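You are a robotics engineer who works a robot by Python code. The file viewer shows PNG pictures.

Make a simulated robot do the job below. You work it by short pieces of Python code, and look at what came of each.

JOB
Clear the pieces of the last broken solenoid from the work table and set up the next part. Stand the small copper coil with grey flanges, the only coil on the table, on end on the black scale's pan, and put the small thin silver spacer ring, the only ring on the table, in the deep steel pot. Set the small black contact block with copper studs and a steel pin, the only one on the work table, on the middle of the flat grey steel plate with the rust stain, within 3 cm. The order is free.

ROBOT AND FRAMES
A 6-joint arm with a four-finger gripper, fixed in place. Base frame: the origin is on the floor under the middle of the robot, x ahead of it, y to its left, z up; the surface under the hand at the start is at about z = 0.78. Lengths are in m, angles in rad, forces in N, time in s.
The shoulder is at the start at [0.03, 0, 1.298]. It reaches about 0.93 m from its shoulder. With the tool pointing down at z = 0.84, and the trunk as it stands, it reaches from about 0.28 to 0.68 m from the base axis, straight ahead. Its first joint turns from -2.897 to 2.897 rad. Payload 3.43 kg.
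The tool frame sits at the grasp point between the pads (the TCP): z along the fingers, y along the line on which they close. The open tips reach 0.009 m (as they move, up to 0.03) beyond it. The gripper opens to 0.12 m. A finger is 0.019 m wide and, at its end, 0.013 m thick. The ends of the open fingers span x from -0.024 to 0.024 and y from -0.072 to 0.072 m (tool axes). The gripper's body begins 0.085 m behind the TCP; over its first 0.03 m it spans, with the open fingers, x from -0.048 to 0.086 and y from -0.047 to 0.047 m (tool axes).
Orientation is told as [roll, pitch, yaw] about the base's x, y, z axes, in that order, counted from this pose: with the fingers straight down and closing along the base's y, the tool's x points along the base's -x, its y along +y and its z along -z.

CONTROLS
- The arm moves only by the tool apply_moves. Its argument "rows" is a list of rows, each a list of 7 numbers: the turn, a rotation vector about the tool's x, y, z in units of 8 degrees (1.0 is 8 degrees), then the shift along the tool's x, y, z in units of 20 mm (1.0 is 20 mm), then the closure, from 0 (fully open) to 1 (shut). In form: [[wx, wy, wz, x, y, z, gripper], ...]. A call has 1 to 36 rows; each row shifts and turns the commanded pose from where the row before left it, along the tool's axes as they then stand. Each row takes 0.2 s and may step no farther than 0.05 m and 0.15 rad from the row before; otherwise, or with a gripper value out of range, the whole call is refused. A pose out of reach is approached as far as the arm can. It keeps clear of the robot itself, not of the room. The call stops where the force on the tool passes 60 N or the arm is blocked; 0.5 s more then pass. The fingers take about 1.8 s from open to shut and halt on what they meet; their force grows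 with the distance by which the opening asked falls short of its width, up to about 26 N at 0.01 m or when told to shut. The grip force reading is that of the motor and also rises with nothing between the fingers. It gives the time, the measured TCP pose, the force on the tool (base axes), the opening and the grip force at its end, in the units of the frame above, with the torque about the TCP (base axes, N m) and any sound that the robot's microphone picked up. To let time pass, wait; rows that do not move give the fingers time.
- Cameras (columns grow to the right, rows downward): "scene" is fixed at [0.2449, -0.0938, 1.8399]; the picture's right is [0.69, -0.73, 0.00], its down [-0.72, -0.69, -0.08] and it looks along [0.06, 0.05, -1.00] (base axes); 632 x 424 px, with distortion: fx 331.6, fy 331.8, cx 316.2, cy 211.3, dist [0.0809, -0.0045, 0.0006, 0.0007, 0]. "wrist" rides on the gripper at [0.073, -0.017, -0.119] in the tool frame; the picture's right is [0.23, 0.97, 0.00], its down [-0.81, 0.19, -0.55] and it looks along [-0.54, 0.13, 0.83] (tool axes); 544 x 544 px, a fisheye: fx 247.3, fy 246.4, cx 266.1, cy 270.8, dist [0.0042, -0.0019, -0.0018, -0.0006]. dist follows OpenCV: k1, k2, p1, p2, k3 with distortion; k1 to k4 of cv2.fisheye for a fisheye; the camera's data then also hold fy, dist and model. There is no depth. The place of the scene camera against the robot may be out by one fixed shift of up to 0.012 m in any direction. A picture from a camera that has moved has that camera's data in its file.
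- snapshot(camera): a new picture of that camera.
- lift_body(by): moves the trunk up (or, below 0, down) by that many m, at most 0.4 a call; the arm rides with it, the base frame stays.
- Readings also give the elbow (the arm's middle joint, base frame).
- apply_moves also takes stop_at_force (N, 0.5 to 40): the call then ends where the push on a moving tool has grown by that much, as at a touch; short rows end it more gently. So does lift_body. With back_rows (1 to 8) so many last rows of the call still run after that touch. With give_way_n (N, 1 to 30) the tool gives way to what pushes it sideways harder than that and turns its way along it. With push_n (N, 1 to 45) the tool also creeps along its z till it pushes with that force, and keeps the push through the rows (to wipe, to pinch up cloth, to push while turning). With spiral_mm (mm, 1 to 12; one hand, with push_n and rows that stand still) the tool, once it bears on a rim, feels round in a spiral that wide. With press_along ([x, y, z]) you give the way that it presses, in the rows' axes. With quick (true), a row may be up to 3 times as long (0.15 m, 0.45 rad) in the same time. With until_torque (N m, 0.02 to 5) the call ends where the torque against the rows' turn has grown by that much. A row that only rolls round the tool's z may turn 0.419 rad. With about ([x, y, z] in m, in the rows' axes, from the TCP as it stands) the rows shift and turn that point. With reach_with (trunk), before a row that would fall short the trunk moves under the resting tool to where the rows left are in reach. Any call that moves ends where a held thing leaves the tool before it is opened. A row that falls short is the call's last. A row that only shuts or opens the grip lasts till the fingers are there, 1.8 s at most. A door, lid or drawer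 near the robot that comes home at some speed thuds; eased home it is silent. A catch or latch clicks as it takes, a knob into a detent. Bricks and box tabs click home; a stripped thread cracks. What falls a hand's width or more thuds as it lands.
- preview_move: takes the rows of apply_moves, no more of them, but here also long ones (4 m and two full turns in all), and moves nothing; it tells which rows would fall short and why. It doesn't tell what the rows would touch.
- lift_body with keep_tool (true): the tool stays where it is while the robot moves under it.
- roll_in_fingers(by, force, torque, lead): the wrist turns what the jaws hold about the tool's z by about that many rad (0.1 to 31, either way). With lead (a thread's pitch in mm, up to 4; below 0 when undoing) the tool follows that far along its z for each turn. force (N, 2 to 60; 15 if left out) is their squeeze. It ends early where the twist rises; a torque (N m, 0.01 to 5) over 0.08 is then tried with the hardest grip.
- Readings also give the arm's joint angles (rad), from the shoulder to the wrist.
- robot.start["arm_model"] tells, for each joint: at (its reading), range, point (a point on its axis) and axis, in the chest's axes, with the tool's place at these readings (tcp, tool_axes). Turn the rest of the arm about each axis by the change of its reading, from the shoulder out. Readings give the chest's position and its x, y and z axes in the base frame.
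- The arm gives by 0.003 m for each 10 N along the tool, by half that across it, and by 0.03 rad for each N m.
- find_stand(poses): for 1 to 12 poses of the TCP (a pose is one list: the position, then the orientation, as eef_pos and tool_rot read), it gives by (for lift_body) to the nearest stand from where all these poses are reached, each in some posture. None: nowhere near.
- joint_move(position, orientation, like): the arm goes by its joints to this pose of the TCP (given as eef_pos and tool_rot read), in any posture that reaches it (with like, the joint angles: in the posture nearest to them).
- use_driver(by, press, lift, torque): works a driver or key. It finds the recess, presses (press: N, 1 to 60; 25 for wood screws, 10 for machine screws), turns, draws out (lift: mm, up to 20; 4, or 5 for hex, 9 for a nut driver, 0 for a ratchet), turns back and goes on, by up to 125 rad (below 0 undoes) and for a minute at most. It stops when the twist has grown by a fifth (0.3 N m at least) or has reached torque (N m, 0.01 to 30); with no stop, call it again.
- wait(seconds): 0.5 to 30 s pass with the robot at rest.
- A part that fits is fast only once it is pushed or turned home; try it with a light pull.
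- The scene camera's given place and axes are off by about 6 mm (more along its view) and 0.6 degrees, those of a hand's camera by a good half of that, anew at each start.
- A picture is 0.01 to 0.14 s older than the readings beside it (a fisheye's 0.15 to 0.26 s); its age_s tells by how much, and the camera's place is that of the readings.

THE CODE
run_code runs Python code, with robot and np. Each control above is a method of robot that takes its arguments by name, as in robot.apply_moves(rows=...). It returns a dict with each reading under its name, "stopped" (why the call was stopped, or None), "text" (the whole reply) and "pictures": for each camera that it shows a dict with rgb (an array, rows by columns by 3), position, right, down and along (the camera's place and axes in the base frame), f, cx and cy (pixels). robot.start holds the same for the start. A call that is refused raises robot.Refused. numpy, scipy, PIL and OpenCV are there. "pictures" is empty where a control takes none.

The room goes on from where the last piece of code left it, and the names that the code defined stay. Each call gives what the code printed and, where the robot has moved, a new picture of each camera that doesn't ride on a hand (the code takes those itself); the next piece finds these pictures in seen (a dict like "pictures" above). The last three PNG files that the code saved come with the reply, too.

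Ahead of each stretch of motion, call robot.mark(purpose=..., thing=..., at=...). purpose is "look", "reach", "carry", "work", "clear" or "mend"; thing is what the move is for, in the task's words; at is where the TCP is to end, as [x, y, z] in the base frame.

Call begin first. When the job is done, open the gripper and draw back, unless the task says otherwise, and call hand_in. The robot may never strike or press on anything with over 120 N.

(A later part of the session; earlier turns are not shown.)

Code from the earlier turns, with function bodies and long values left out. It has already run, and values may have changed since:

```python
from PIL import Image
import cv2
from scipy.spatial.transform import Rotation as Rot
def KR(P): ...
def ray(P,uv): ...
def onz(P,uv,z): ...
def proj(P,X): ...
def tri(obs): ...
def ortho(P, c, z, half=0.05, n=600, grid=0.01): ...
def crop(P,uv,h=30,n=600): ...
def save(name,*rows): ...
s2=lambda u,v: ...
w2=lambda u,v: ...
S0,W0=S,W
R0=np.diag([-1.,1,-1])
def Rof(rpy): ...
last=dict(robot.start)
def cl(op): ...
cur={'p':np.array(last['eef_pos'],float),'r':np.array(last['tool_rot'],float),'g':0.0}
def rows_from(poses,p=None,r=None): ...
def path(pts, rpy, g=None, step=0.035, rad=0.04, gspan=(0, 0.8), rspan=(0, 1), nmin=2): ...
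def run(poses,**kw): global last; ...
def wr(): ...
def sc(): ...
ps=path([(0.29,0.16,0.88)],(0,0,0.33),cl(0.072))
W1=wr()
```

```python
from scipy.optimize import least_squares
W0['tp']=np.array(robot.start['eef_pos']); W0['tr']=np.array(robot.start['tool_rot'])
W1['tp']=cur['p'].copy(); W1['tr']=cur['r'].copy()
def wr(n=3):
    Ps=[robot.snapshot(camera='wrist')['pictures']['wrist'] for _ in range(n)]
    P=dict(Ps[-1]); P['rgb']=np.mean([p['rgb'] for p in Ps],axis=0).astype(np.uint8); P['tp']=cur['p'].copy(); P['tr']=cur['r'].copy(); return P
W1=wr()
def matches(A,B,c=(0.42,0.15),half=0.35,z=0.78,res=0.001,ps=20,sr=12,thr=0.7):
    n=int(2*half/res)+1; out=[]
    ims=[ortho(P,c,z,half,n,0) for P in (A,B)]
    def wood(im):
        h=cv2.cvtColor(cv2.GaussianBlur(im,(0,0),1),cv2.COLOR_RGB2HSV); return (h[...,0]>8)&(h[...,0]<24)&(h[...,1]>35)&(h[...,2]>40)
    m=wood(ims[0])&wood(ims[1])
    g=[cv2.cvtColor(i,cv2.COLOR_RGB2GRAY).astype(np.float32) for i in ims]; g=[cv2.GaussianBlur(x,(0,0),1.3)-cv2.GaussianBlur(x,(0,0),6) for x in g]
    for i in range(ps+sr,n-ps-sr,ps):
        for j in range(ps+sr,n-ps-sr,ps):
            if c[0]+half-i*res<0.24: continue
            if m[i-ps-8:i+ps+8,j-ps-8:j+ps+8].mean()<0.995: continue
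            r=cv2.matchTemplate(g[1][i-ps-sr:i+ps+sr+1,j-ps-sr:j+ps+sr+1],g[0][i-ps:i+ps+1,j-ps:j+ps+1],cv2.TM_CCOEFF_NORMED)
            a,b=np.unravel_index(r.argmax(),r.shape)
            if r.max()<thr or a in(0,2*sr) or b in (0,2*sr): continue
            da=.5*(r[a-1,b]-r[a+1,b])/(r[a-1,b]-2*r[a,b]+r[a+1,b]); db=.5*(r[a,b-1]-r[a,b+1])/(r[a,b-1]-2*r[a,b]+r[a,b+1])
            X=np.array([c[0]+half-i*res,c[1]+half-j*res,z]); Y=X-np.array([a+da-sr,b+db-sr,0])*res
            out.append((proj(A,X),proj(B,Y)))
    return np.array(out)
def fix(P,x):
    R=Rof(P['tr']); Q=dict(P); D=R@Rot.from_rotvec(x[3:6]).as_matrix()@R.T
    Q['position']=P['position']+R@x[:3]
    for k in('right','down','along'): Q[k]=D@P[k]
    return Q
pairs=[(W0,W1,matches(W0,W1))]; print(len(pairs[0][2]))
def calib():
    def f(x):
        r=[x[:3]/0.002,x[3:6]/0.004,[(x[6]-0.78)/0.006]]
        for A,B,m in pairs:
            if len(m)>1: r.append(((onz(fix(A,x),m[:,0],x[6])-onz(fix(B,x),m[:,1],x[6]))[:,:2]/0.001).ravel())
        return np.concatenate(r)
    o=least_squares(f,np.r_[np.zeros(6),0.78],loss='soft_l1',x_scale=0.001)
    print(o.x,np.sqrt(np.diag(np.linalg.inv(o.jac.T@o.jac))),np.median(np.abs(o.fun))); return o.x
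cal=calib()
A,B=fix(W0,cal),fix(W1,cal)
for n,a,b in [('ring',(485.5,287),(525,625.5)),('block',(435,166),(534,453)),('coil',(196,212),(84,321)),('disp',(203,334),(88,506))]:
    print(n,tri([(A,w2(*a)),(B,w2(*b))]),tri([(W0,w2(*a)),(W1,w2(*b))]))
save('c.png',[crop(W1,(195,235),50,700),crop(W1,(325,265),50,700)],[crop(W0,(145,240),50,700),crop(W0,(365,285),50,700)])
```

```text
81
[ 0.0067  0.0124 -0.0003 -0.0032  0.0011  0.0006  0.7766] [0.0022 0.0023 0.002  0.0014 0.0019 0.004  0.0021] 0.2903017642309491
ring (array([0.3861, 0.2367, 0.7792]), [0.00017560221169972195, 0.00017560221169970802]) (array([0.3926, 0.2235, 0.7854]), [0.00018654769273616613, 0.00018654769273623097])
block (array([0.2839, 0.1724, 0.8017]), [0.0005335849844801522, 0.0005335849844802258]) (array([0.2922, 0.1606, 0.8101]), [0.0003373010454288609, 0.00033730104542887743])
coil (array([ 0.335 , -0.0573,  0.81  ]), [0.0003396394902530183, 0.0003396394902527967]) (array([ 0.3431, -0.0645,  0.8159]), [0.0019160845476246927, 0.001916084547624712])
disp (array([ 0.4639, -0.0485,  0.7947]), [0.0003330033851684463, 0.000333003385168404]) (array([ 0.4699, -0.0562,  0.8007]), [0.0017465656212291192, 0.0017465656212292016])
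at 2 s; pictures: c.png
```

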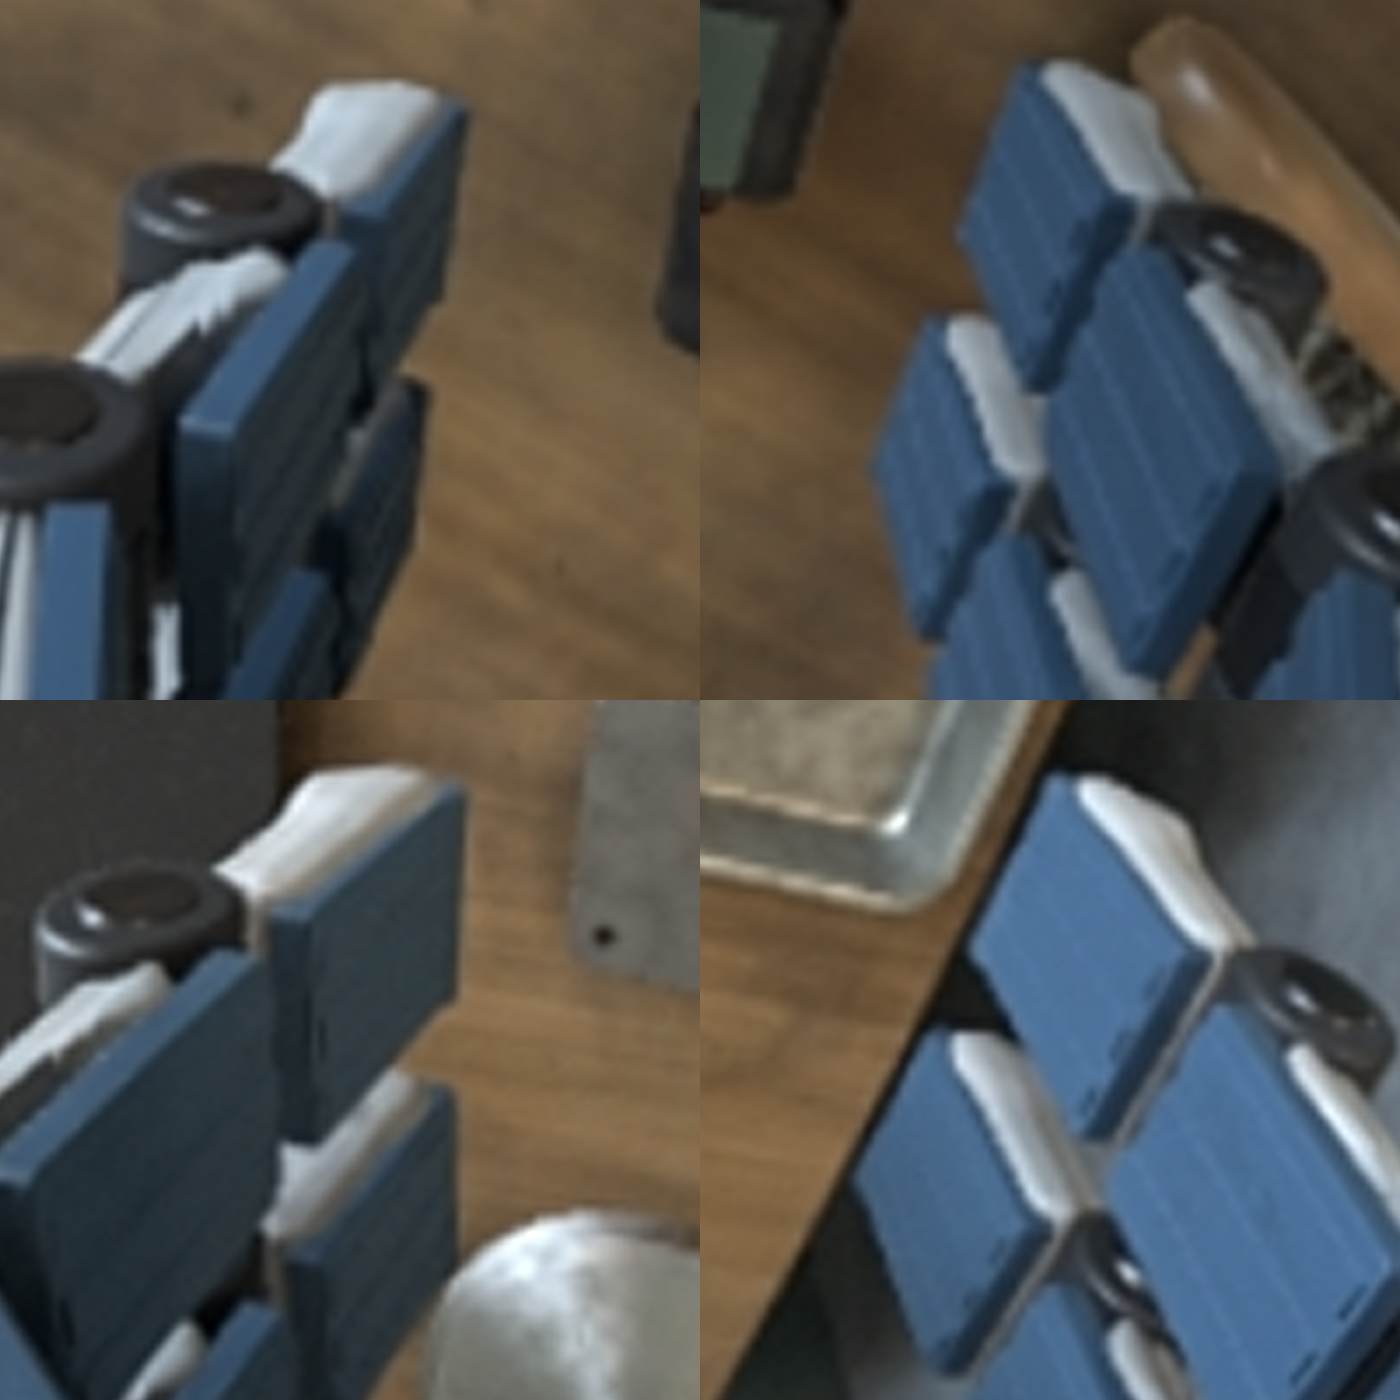

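```python
def cp(c,pts,h=50,n=700): return np.array(c)+np.array(pts)/(n-1)*2*h-h
tips=[(W0,0.1196,cp((145,240),[(467,88),(462,292),(455,392),(456,560)]),cp((365,285),[(348,75),(268,247),(228,332),(155,478)])),
      (W1,0.0684,cp((195,235),[(468,110),(443,298),(428,392),(414,538)]),cp((325,265),[(318,64),(257,236),(226,320),(170,465)]))]
views=[W0,W1]
def vi(P): return [i for i,v in enumerate(views) if v is P][0]
def fixv(P,x):
    Q=fix(P,x); k=[i for i,v in enumerate(views) if v is P]
    if k and len(x)>=20+6*k[0]+6:
        e=x[20+6*k[0]:26+6*k[0]]; D=Rot.from_rotvec(e[3:]).as_matrix()
        Q['position']=P['tp']+D@(Q['position']-P['tp'])+e[:3]
        for n in('right','down','along'): Q[n]=D@Q[n]
    return Q
def calib(sp=0.0005,sr=0.002):
    def rob(r): return np.sign(r)*np.sqrt(2*(np.sqrt(1+r*r)-1)+1e-12)
    def f(x,v=False):
        r=[x[:3]/0.003,x[3:6]/0.006,[(x[6]-0.78)/0.006,(x[7]-0.0235)/0.0005,(x[8]-0.0052)/0.0005,(x[9]-0.009)/0.001],(x[10:20]-0.02)/0.05]
        for k in range(len(views)): r+= [x[20+6*k:23+6*k]/sp,x[23+6*k:26+6*k]/sr]
        for A,B,m in pairs:
            if len(m)>1:
                e=((onz(fixv(A,x),m[:,0],x[6])-onz(fixv(B,x),m[:,1],x[6]))[:,:2]/0.001).ravel(); r.append(rob(e))
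                if v: print('pair',len(m),np.median(abs(e)))
        for k,(P,op,L,Rr) in enumerate(tips):
            for sg,uv in((-1,L),(1,Rr)):
                X=np.array([[a,sg*op/2,x[9+k]] for a in(x[7],x[8],-x[8],-x[7])])@Rof(P['tr']).T+P['tp']
                e=np.nan_to_num(proj(fix(P,x),X)-uv).ravel(); r.append(rob(e/0.7))
                if v: print('tip',np.round(e,1))
        return np.concatenate(r)
    x0=np.r_[np.zeros(6),0.78,0.0235,0.005,0.009,np.full(10,0.02),np.zeros(6*len(views))]
    o=least_squares(f,x0,x_scale=0.001); f(o.x,True); n=9+len(tips)
    print(o.x[:n],'\n',np.sqrt(np.diag(np.linalg.inv(o.jac.T@o.jac)))[:n],'\n',o.x[20:].reshape(-1,6)); return o.x
cal=calib()
A,B=fixv(W0,cal),fixv(W1,cal)
for n,a,b in [('ring',(485.5,287),(525,625.5)),('block',(435,166),(534,453)),('coil',(196,212),(84,321)),('disp',(203,334),(88,506)),('plate',(480,399),(458,720)),('brush',(515,140),(690,452))]:
    print(n,tri([(A,w2(*a)),(B,w2(*b))]))
for P in views: print(Rof(P['tr']).T@(P['position']-P['tp']),Rof(P['tr']).T@P['along'])
```

```text
pair 81 0.11670925105572438
tip [ 1.   0.2  0.4 -0.   1.1  0.1  1.   0.4]
tip [ 0.7  0.3  0.6  0.   0.3  0.   0.2 -0.3]
tip [-0.5 -0.1 -0.7 -0.3 -0.3 -0.3 -1.   1.8]
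tip [-0.4 -0.2 -0.5 -0.4 -0.6 -0.1 -0.6  0.1]
[-0.0019  0.0043  0.0029 -0.0076 -0.002   0.0008  0.7767  0.023   0.0049
  0.0086  0.0245] 
 [0.0004 0.0004 0.001  0.002  0.002  0.0025 0.0014 0.0002 0.0002 0.0009
 0.001 ] 
 [[ 0.      0.0005 -0.0003  0.0017 -0.0001 -0.0026]
 [-0.     -0.0005  0.0004 -0.0006 -0.0001  0.0017]]
ring (array([0.3958, 0.2321, 0.7791]), [0.00011166536119293214, 0.00011166536119284966])
block (array([0.2943, 0.1683, 0.8009]), [0.0007445618994001981, 0.00074456189940014])
coil (array([ 0.3443, -0.0579,  0.8101]), [0.00019339114287843766, 0.00019339114287858874])
disp (array([ 0.4718, -0.0498,  0.7946]), [5.0711252717630356e-06, 5.071125271751226e-06])
plate (array([0.505 , 0.2477, 0.7783]), [0.0010371983984008108, 0.0010371983984009089])
brush (array([0.2564, 0.2281, 0.7904]), [0.00030552050338723065, 0.0003055205033872307])
[ 0.0747 -0.0183 -0.1188] [-0.5377  0.1258  0.8337]
[ 0.0747 -0.0178 -0.1199] [-0.5379  0.1275  0.8333]
at 2 s; pictures: none, as the robot has not moved
```

```python
def foot(im,c,half,p,yaw,op):
    n=im.shape[0]; R=np.array([[np.cos(yaw),-np.sin(yaw)],[np.sin(yaw),np.cos(yaw)]])
    for sx in(-1,1):
        for sy in(-1,1):
            q=np.array([[sx*.005,sy*op/2],[sx*.024,sy*op/2],[sx*.024,sy*(op/2+.013)],[sx*.005,sy*(op/2+.013)]])@R.T+np.array(p[:2])
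            k=((np.array(c)+half-q)/(2*half)*(n-1))[:,::-1]; cv2.polylines(im,[np.round(k).astype(np.int32)],True,(255,0,255),1)
    return im
c=(0.29,0.18)
save('o.png',[foot(ortho(P,c,0.799,0.07,700),c,0.07,(0.294,0.1675),0.39,0.068) for P in (A,B)],[ortho(A,(0.55,0.19),0.78,0.09,700),ortho(B,(0.396,0.232),0.779,0.03,700)])
```

```text
at 2 s; pictures: o.png
```

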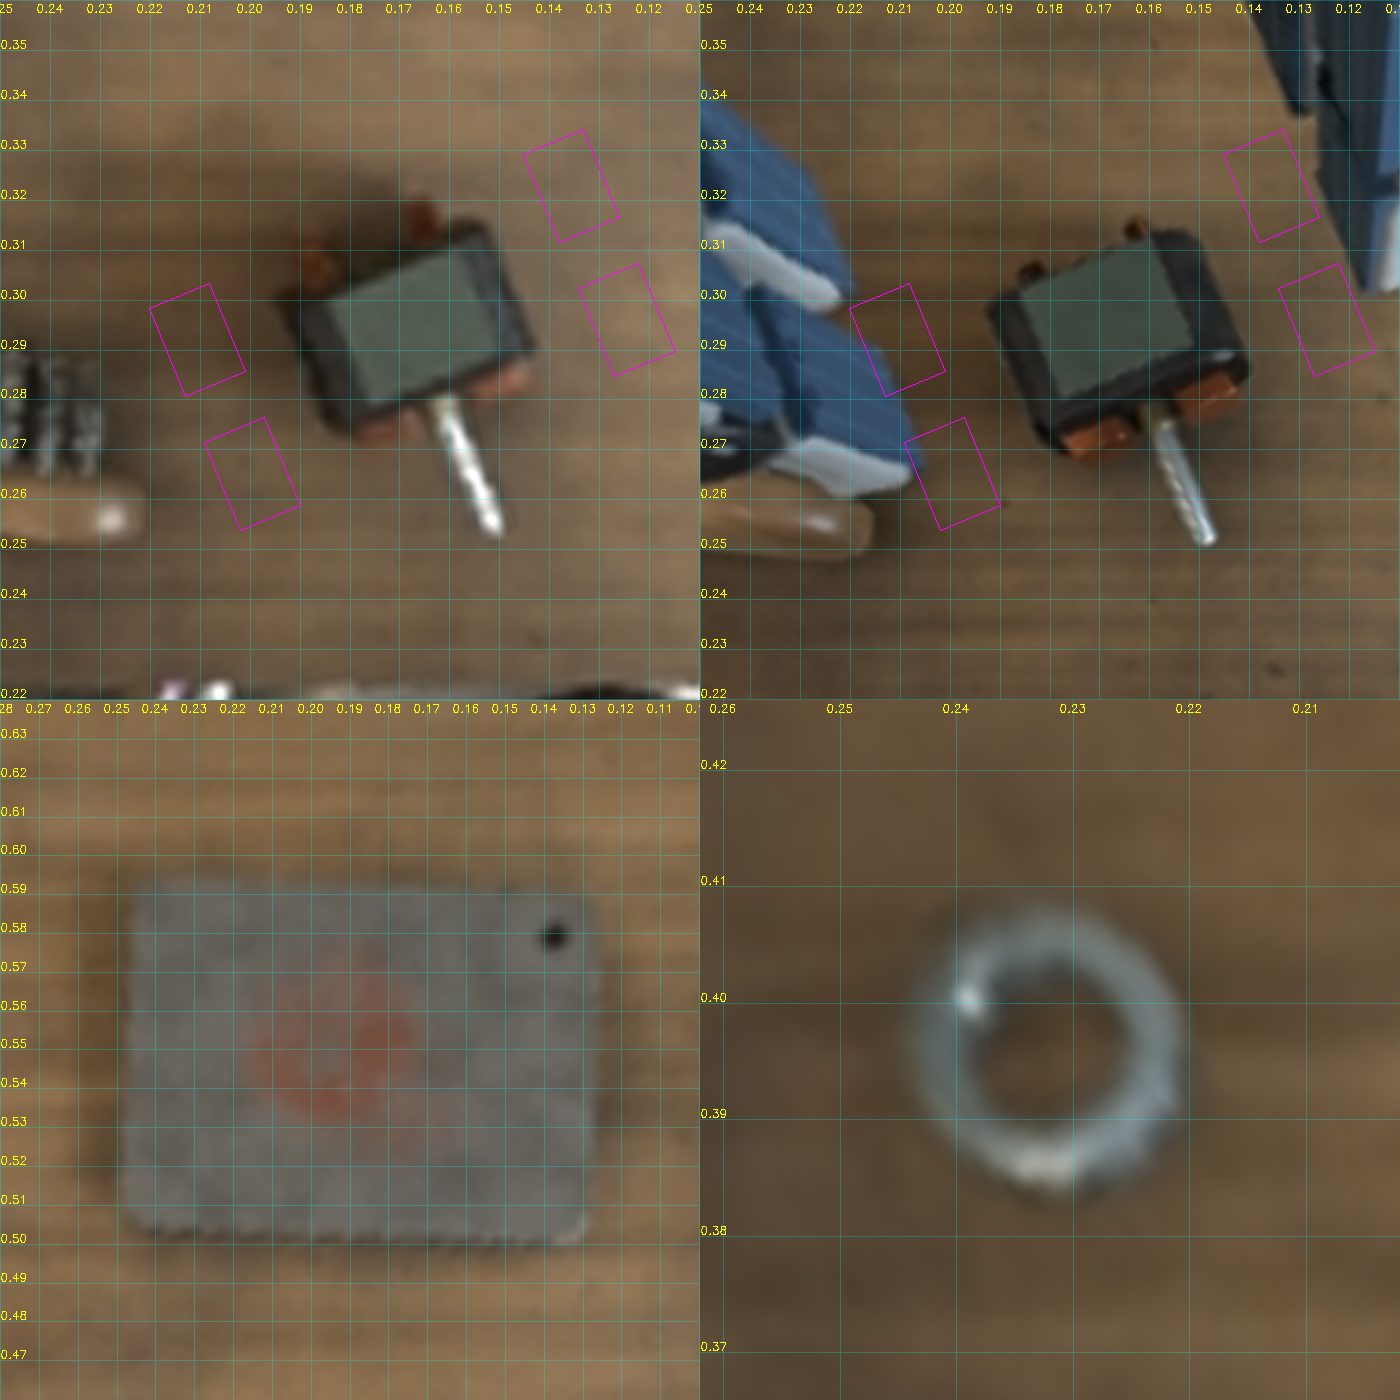

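```python
robot.mark(purpose='reach',thing='small black contact block',at=[0.2935,0.1665,0.812])
ps=path([(0.2935,0.1665,0.84),(0.2935,0.1665,0.812)],(0,0,0.39),cl(0.064),step=0.018,rad=0.015)
ps+=[(ps[-1][0],ps[-1][1],cl(0.036))]
run(ps)
W2=wr()
Image.fromarray(W2['rgb']).resize((1088,1088),Image.LANCZOS).save('w.png')
save('c.png',[crop(W2,(220,240),50,700),crop(W2,(300,260),50,700)])
```

```text
time: 4.9
eef_pos: [0.2929, 0.1656, 0.8114]
tool_rot: [-0.001, 0.004, 0.395]
contact_force: [-0.3, -0.6, -0.2]
moment: [-0.01, 0.01, 0.02]
opening: 0.0457
finger_force: 22.4
joint angles: [-0.565, 1.216, 0.0, 2.136, -0.003, -0.208, 0.176]
elbow: [0.3215, 0.1837, 1.3849]
joints allow a turn about the tool's z of: [2.793, -3.142]
trunk travel left (down, up): [-0.209, 0.231]
chest position: [0.0002, 0.0001, 1.2971]
chest axes: [[1.0, 0.0, 0.0], [0.0, 1.0, 0.0], [0.0, 0.0, 1.0]]
at 5 s; pictures: scene, w.png, c.png
```

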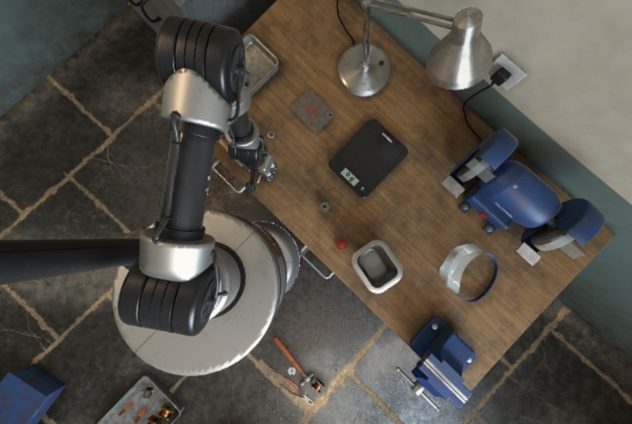

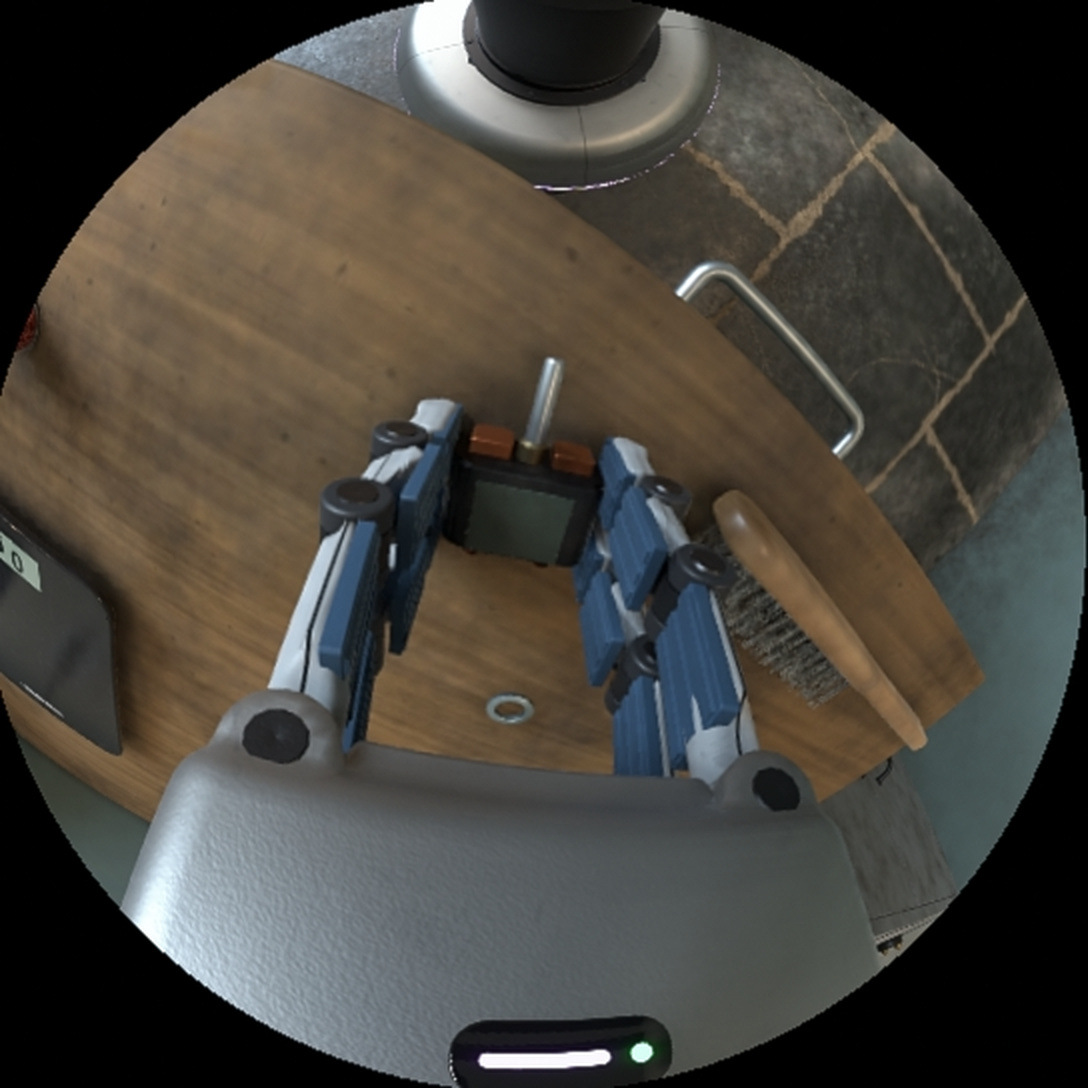

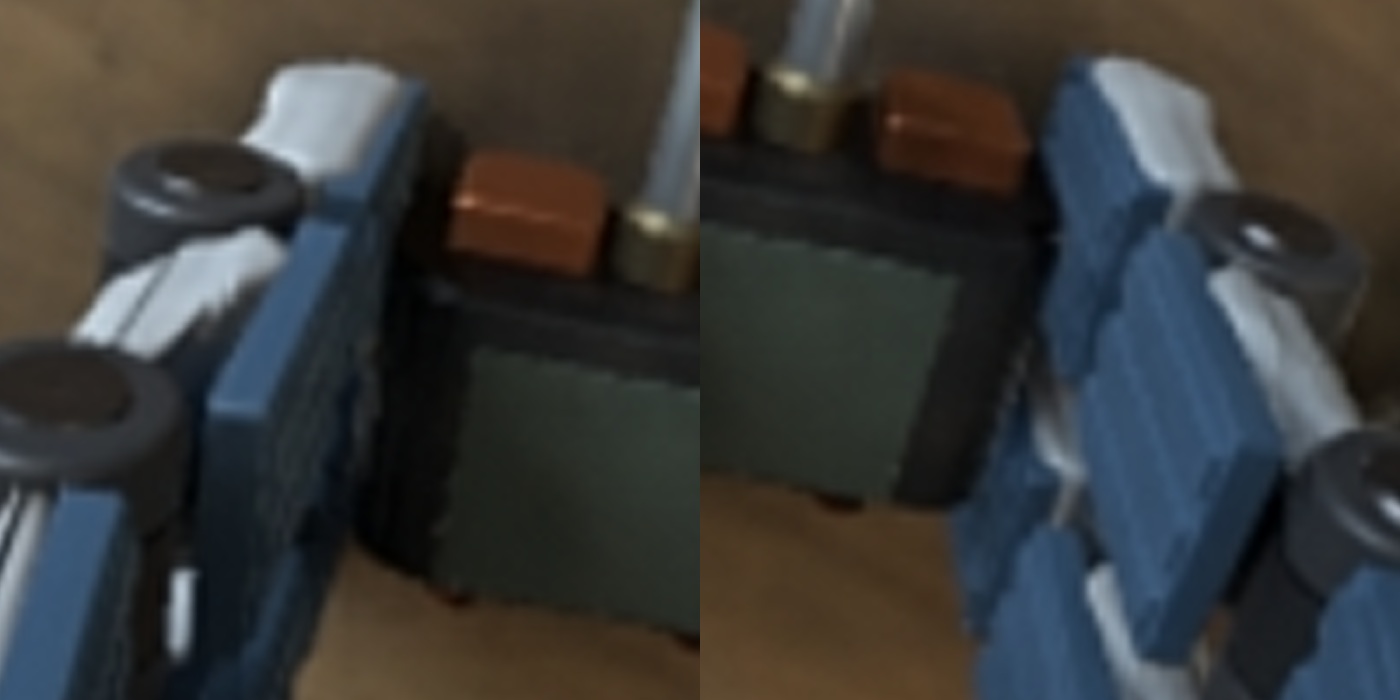

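```python
for z in (1.0,1.05,1.1,1.15,1.2):
    X=onz(S0,(366,4),z)+np.array([0.009,-0.011,0]); b=np.array([0.76,0.155,0.82])
    print(X,2*proj(A,X),2*proj(A,0.5*(X+b)))
views.append(W2); pairs+= [(W1,W2,matches(W1,W2)),(W0,W2,matches(W0,W2))]
tips.append((W2,0.0457,cp((220,240),[(428,88),(np.nan,np.nan),(np.nan,np.nan),(np.nan,np.nan)]),cp((300,260),[(366,62),(np.nan,np.nan),(np.nan,np.nan),(np.nan,np.nan)])))
cal=calib()
print(onz(fixv(W0,cal),proj(A,(0.547,0.187,0.78)),0.78))
```

```text
[0.7817 0.2179 1.    ] [382.4019 754.6946] [369.9253 672.431 ]
[0.7503 0.1987 1.05  ] [350.1468 780.321 ] [355.2786 679.1428]
[0.7189 0.1795 1.1   ] [310.0353 811.557 ] [339.0643 686.5257]
[0.6875 0.1602 1.15  ] [260.0652 849.4417] [321.0661 694.6623]
[0.656 0.141 1.2  ] [198.5907 894.3384] [301.0406 703.6417]
pair 81 0.15112879562846626
pair 47 0.14927271869523417
pair 63 0.21727138511223876
tip [ 1.3  0.2  0.7 -0.1  1.4  0.1  1.2  0.3]
tip [ 0.7  0.3  0.6  0.1  0.3  0.1  0.2 -0.3]
tip [-0.3 -0.1 -0.5 -0.3 -0.1 -0.3 -0.8  1.8]
tip [-0.4 -0.1 -0.5 -0.3 -0.6 -0.1 -0.5  0.2]
tip [-3.7  0.1  0.   0.   0.   0.   0.   0. ]
tip [-0.2 -0.3  0.   0.   0.   0.   0.   0. ]
[-0.002   0.0044  0.0027 -0.0064 -0.0011  0.0008  0.7782  0.023   0.0049
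  0.0087  0.0246  0.0235] 
 [0.0003 0.0004 0.001  0.0015 0.0017 0.0023 0.0012 0.0002 0.0002 0.0009
 0.001  0.0014] 
 [[ 0.0001  0.0006 -0.0006  0.0015 -0.0001 -0.0032]
 [-0.0002 -0.0004  0.0011  0.0008 -0.0009  0.0018]
 [ 0.0001 -0.0001 -0.0004 -0.0015  0.0009  0.0003]]
[0.5465 0.1865 0.78  ]
at 5 s; pictures: none, as the robot has not moved
```

```python
robot.mark(purpose='carry',thing='small black contact block',at=[0.547,0.187,0.814])
p=cur['p']
ps=path([(p[0],p[1],0.87),(0.548,0.187,0.87),(0.548,0.187,0.826)],(0,0,0.39),step=0.035,rad=0.04)
print(robot.preview_move(rows=rows_from(ps+[((0.548,0.187,0.808),(0,0,0.39),cur['g'])]))['text'])
r=run(ps)
if r['stopped'] is None and r['opening']>0.04:
    r=run([((0.548,0.187,z),(0,0,0.39),cur['g']) for z in np.arange(0.823,0.8085,-0.002)],stop_at_force=3)
W3=wr()
Image.fromarray(W3['rgb']).resize((1088,1088),Image.LANCZOS).save('w.png')
```

```text
every row is in reach
time: 7.7
eef_pos: [0.546, 0.1899, 0.826]
tool_rot: [-0.004, -0.005, 0.393]
contact_force: [0.0, -0.5, -0.3]
moment: [0.01, 0.0, -0.04]
opening: 0.0457
finger_force: 22.8
joint angles: [-0.353, 1.354, 0.0, 1.26, -0.005, 0.522, -0.035]
elbow: [0.3601, 0.1201, 1.338]
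joints allow a turn about the tool's z of: [2.967, -2.967]
trunk travel left (down, up): [-0.209, 0.231]
chest position: [0.0003, 0.0001, 1.2971]
chest axes: [[1.0, 0.0, -0.0001], [0.0, 1.0, 0.0], [0.0001, 0.0, 1.0]]
time: 9.4
eef_pos: [0.5483, 0.186, 0.8174]
tool_rot: [0.006, -0.001, 0.384]
contact_force: [0.0, 0.5, 1.3]
moment: [-0.01, -0.03, -0.03]
opening: 0.0457
finger_force: 23.0
joint angles: [-0.342, 1.381, 0.0, 1.232, 0.009, 0.527, -0.049]
elbow: [0.3642, 0.1179, 1.3287]
joints allow a turn about the tool's z of: [2.967, -2.967]
trunk travel left (down, up): [-0.209, 0.231]
chest position: [0.0001, 0.0001, 1.2971]
chest axes: [[1.0, 0.0, 0.0001], [0.0, 1.0, 0.0], [-0.0001, 0.0, 1.0]]
stopped in row 6: the force on the tool changed by as much as was asked; the commanded pose now lies on the row's line, as far along as the tool got
at 9 s; pictures: scene, w.png
```

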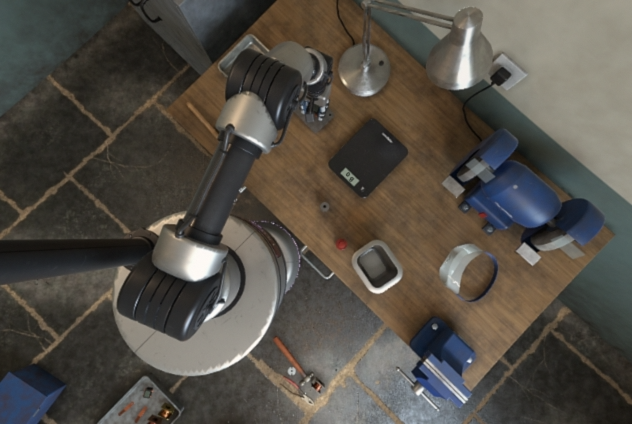

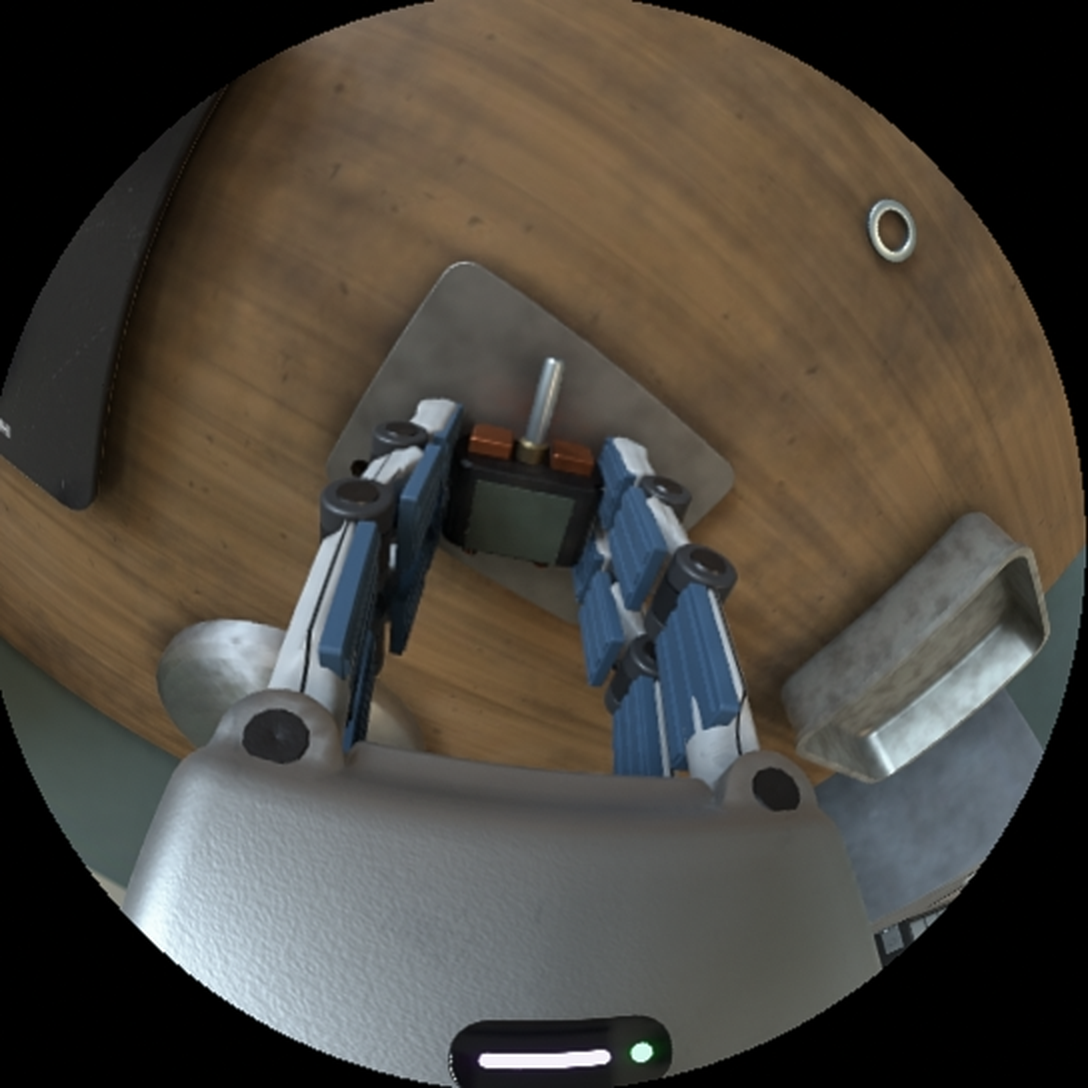

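```python
tips.pop()
views.append(W3); pairs+= [(W0,W3,matches(W0,W3)),(W1,W3,matches(W1,W3)),(W2,W3,matches(W2,W3))]
cal=calib()
V=[fixv(P,cal) for P in views]
print('ring',tri([(V[0],w2(485.5,287)),(V[1],w2(525,625.5)),(V[2],w2(510.5,709)),(V[3],w2(891.5,230.5))]))
print('hole',tri([(V[0],w2(363.5,448)),(V[3],w2(360,468))]))
def ontoolx(P,uv,x):
    Q=fix(P,cal); R=Rof(P['tr']); o=R.T@(Q['position']-P['tp']); d=R.T@ray(Q,uv); return o+d*(x-o[0])/d[0]
for P,l in [(W0,[(277,735),(776,789),(140,516),(870,650),(230,439),(805,559)]),(W1,[(298,489),(752,580),(353,427),(705,504)]),(W2,[(357,497),(703,562),(399,432),(665,489)])]:
    print([ontoolx(P,w2(*u),0.026)[1:] for u in l])
save('o.png',[ortho(V[3],(0.548,0.186),0.783,0.08,700),ortho(V[3],(0.396,0.232),0.78,0.03,700)],[crop(W3,w2(891,230),22,700),crop(W2,w2(510,709),22,700)])
```

```text
pair 81 0.14151709550944136
pair 47 0.15031565249947615
pair 63 0.21406180358685134
pair 63 0.11707956150272536
pair 28 0.12710959881218065
pair 5 0.39681636557056116
tip [ 1.1  0.1  0.5 -0.1  1.2  0.   1.1  0.3]
tip [ 0.6  0.4  0.5  0.1  0.2  0.1  0.1 -0.2]
tip [-0.4 -0.1 -0.7 -0.3 -0.2 -0.3 -0.9  1.7]
tip [-0.5 -0.1 -0.6 -0.3 -0.7 -0.  -0.6  0.2]
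[-0.0019  0.0046  0.0028 -0.0056 -0.0019  0.0004  0.779   0.023   0.0049
  0.0087  0.0246] 
 [0.0003 0.0003 0.001  0.0012 0.0013 0.0018 0.0011 0.0002 0.0002 0.0009
 0.001 ] 
 [[-0.0002  0.0008 -0.0005  0.002   0.     -0.0026]
 [ 0.0001 -0.0002  0.0015  0.0012 -0.0001  0.0022]
 [ 0.0004 -0.      0.0001 -0.0007  0.0003  0.0007]
 [-0.0003 -0.0005 -0.0011 -0.0019 -0.0008 -0.0005]]
ring (array([0.3953, 0.2323, 0.7809]), [0.000360395911160782, 0.00036968122187047865, 0.0007531357543691318, 0.00031561179041150533])
hole (array([0.5766, 0.1385, 0.7846]), [0.00013759674915511593, 0.00013759674915532176])
[array([-0.0302, -0.0901]), array([ 0.0294, -0.0899]), array([-0.0705, -0.0591]), array([ 0.0681, -0.0594]), array([-0.0702, -0.0263]), array([ 0.0664, -0.0278])]
[array([-0.0458, -0.0422]), array([ 0.0442, -0.0434]), array([-0.0452, -0.0103]), array([ 0.0432, -0.0124])]
[array([-0.0324, -0.0418]), array([ 0.0334, -0.0412]), array([-0.0321, -0.0102]), array([ 0.0327, -0.0111])]
at 9 s; pictures: o.png
```

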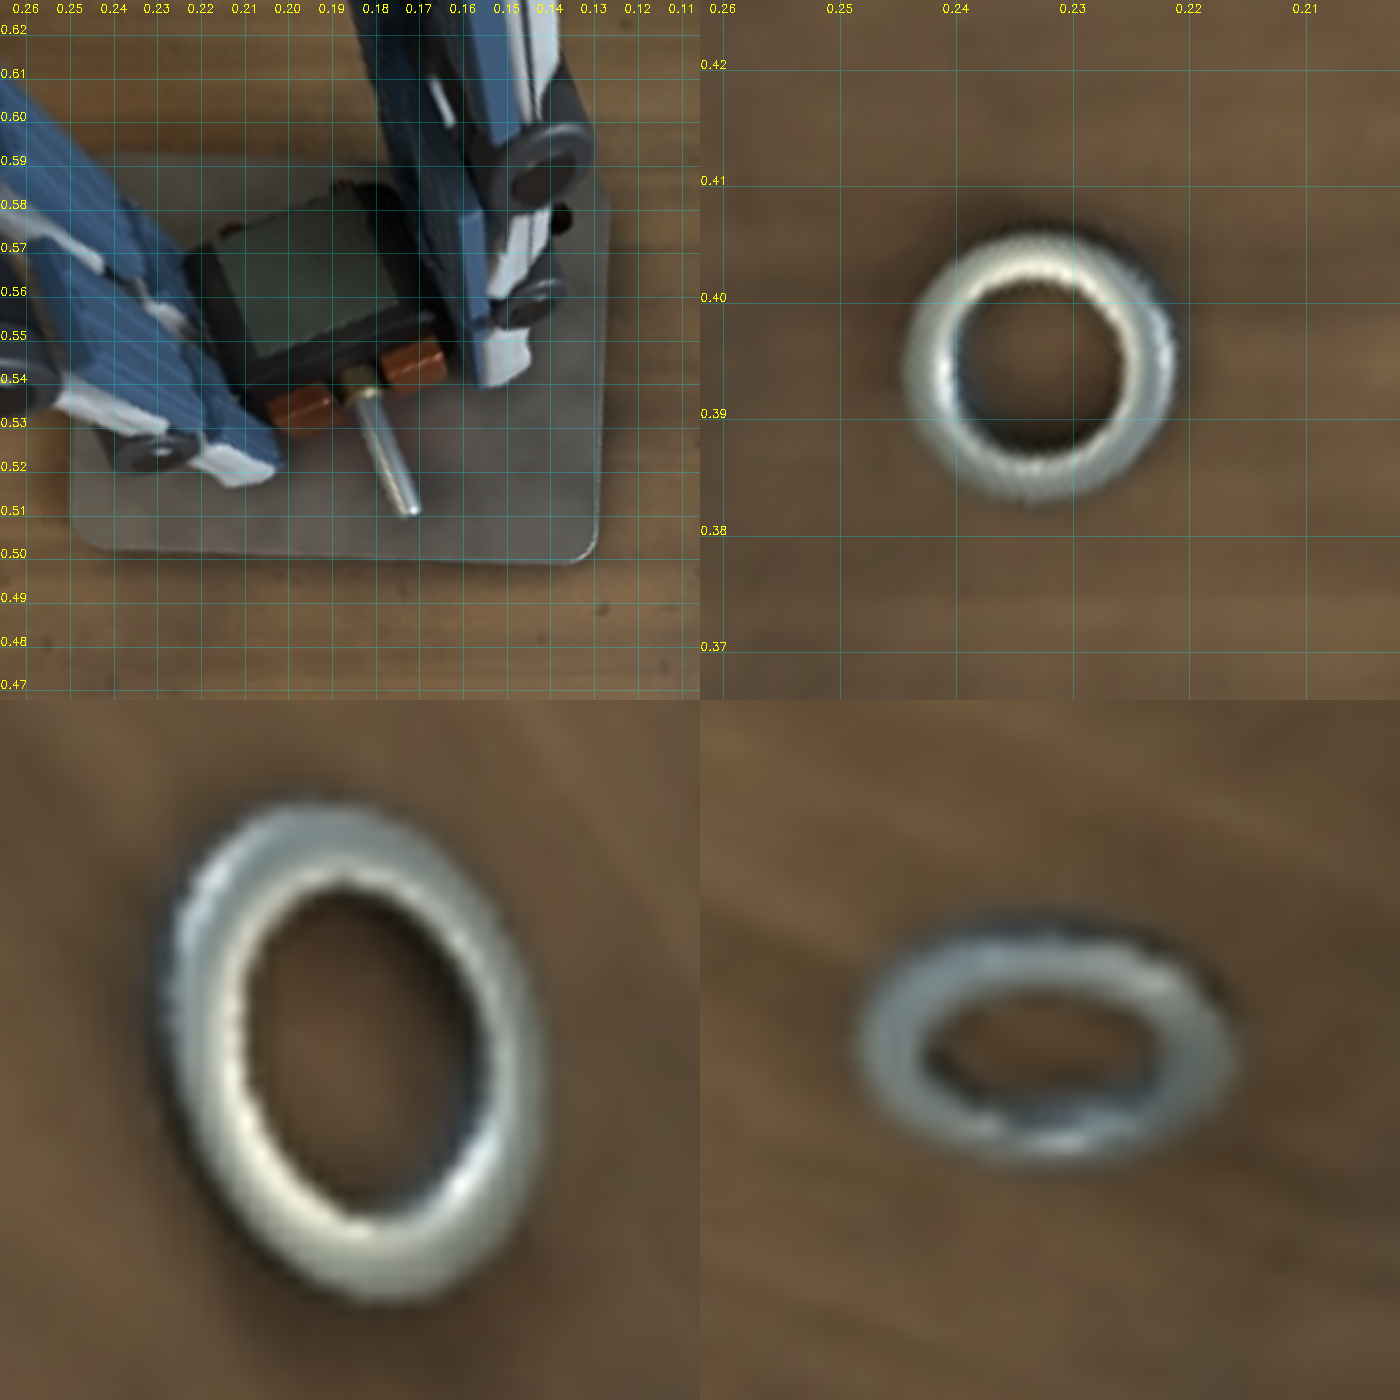

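```python
cur['r']=np.array([0.005,0.0,0.385])
def run(poses,**kw):
    global last
    last=robot.apply_moves(rows=rows_from(poses),**kw)
    cur['p']=np.array(last['eef_pos'],float); m=np.array(last['tool_rot'],float); t=np.array(poses[-1][1],float)
    cur['m']=m; cur['r']=t if np.abs(t-m).max()<0.012 else m; cur['g']=poses[-1][2]
    print({k:last[k] for k in('time','eef_pos','tool_rot','contact_force','moment','opening','finger_force','stopped')}, [l for l in last['text'].split('\n') if 'sound' in l or 'heard' in l or 'short' in l]); return last
def wr(n=3):
    Ps=[robot.snapshot(camera='wrist')['pictures']['wrist'] for _ in range(n)]
    P=dict(Ps[-1]); P['rgb']=np.mean([p['rgb'] for p in Ps],axis=0).astype(np.uint8); P['tp']=cur['p'].copy(); P['tr']=cur['m'].copy(); return P
p=cur['p'].copy()
robot.mark(purpose='clear',thing='small black contact block',at=[p[0],p[1],0.85])
run([(p,cur['r'],cl(0.064))]+[((p[0],p[1],z),cur['r'],cl(0.064)) for z in(0.824,0.836,0.85)])
robot.mark(purpose='reach',thing='small thin silver spacer ring',at=[0.3953,0.2323,0.808])
run(path([(p[0]-0.005,p[1],0.875),(0.3953,0.2323,0.87),(0.3953,0.2323,0.826)],(0,0,0.385),cl(0.037),gspan=(0.3,0.9),step=0.03,rad=0.035))
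W4=wr(); Q=fix(W4,cal)
Image.fromarray(W4['rgb']).resize((1088,1088),Image.LANCZOS).save('w.png')
c=(0.395,0.232); save('o.png',[foot(ortho(Q,c,0.781,0.04,800),c,0.04,cur['p'],cur['m'][2],last['opening'])])
```

```text
{'time': 11.2, 'eef_pos': [0.549, 0.1845, 0.8488], 'tool_rot': [0.006, -0.001, 0.384], 'contact_force': [-0.5, 0.0, 0.1], 'moment': [-0.01, 0.0, 0.01], 'opening': 0.0641, 'finger_force': 0.1, 'stopped': None} []
{'time': 13.4, 'eef_pos': [0.3948, 0.2326, 0.828], 'tool_rot': [-0.002, -0.002, 0.383], 'contact_force': [0.7, 0.0, 0.0], 'moment': [0.02, 0.02, 0.01], 'opening': 0.038, 'finger_force': 0.0, 'stopped': None} []
at 13 s; pictures: scene, w.png, o.png
```

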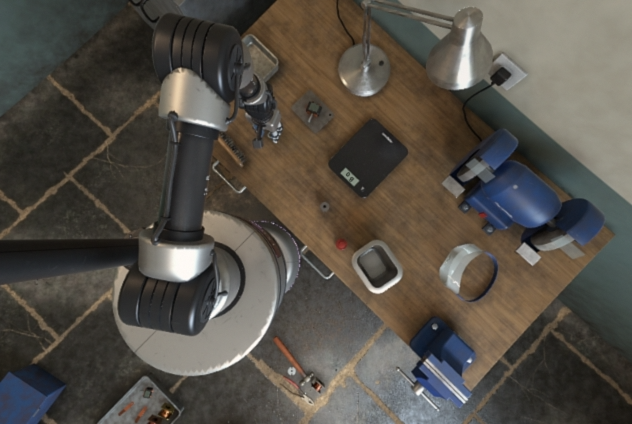

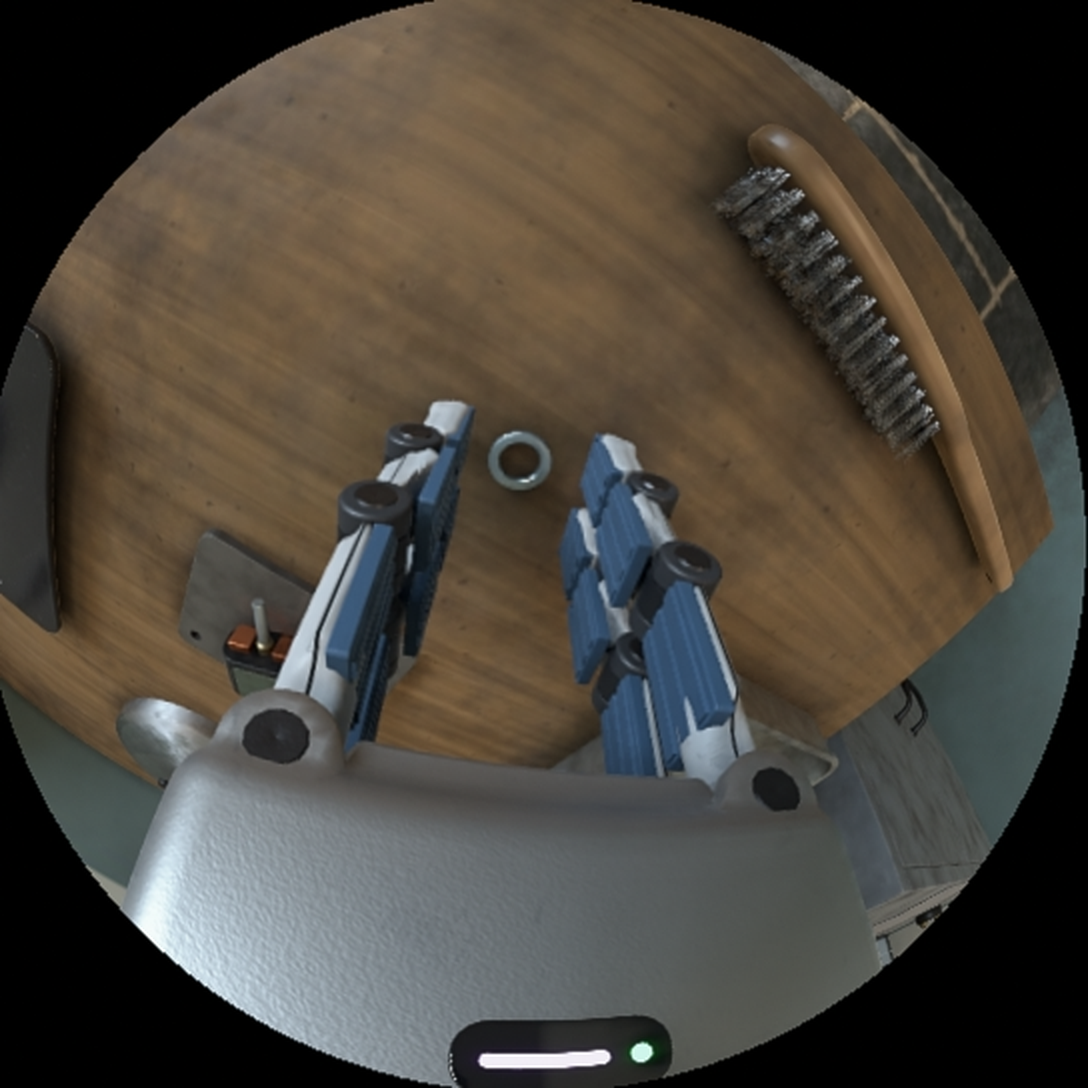

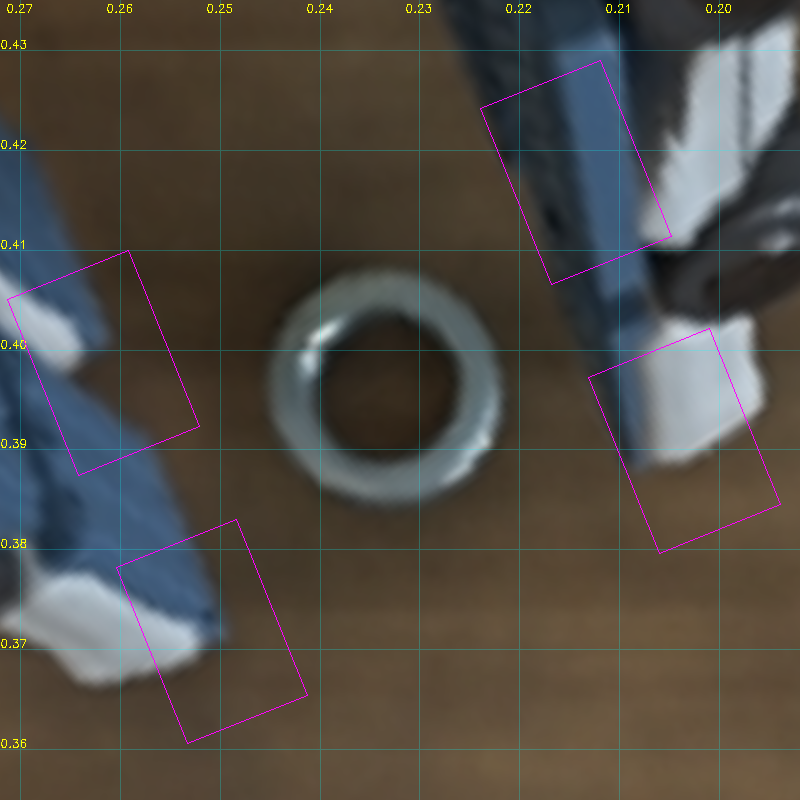

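```python
run([((0.3958,0.233,z),(0,0,0.385),cur['g']) for z in [0.823,0.818,0.814,0.812,0.810,0.8085,0.807,0.8055,0.804,0.8025,0.801,0.7995]],stop_at_force=2.5)
W5=wr(); Q=fix(W5,cal)
save('o.png',[foot(ortho(Q,c,0.781,0.04,700),c,0.04,cur['p'],cur['m'][2],last['opening']),crop(W5,(260,250),60,700)])
```

```text
{'time': 15.3, 'eef_pos': [0.3968, 0.2346, 0.8104], 'tool_rot': [0.0, -0.002, 0.383], 'contact_force': [0.0, -0.2, 0.5], 'moment': [0.02, 0.05, -0.01], 'opening': 0.038, 'finger_force': 0.1, 'stopped': "stopped in row 7: the force on the tool changed by as much as was asked; the commanded pose now lies on the row's line, as far along as the tool got"} []
at 15 s; pictures: scene, o.png
```

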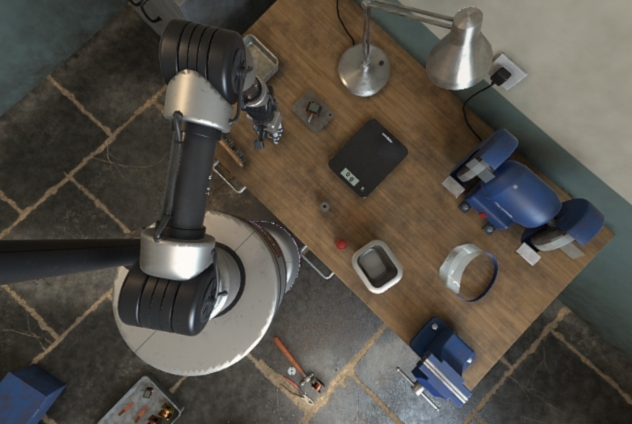

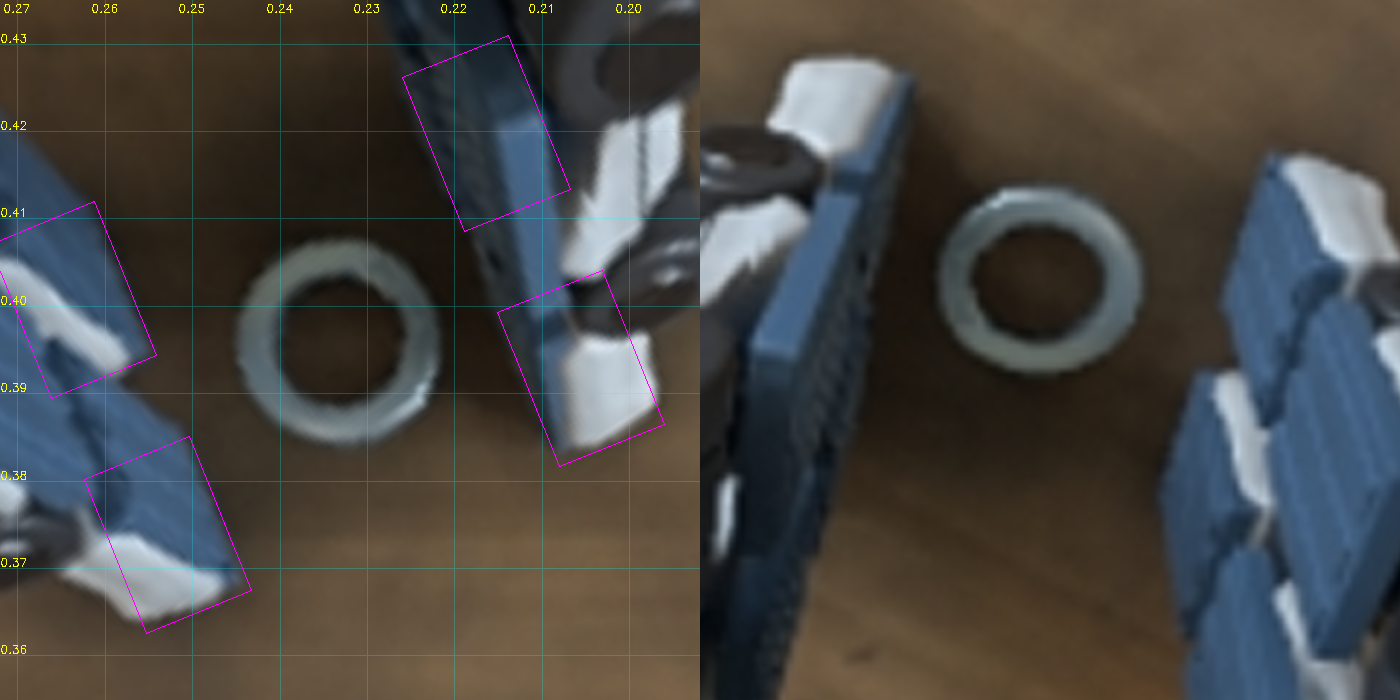

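```python
p=cur['p'].copy()
run([(p+np.array([0,-0.0002*k,-0.0002*k]),cur['r'],cl(o)) for k,o in [(1,0.03),(3,0.023),(4,0.018),(4,0.014)]])
W6=wr(); Q=fix(W6,cal)
save('o.png',[foot(ortho(Q,c,0.782,0.04,700),c,0.04,cur['p'],cur['m'][2],last['opening']),crop(W6,(260,250),60,700)])
```

```text
{'time': 16.8, 'eef_pos': [0.3963, 0.2323, 0.8099], 'tool_rot': [0.0, 0.0, 0.383], 'contact_force': [0.0, -0.1, 0.6], 'moment': [-0.02, -0.03, 0.0], 'opening': 0.0205, 'finger_force': 14.4, 'stopped': None} []
at 17 s; pictures: scene, o.png
```

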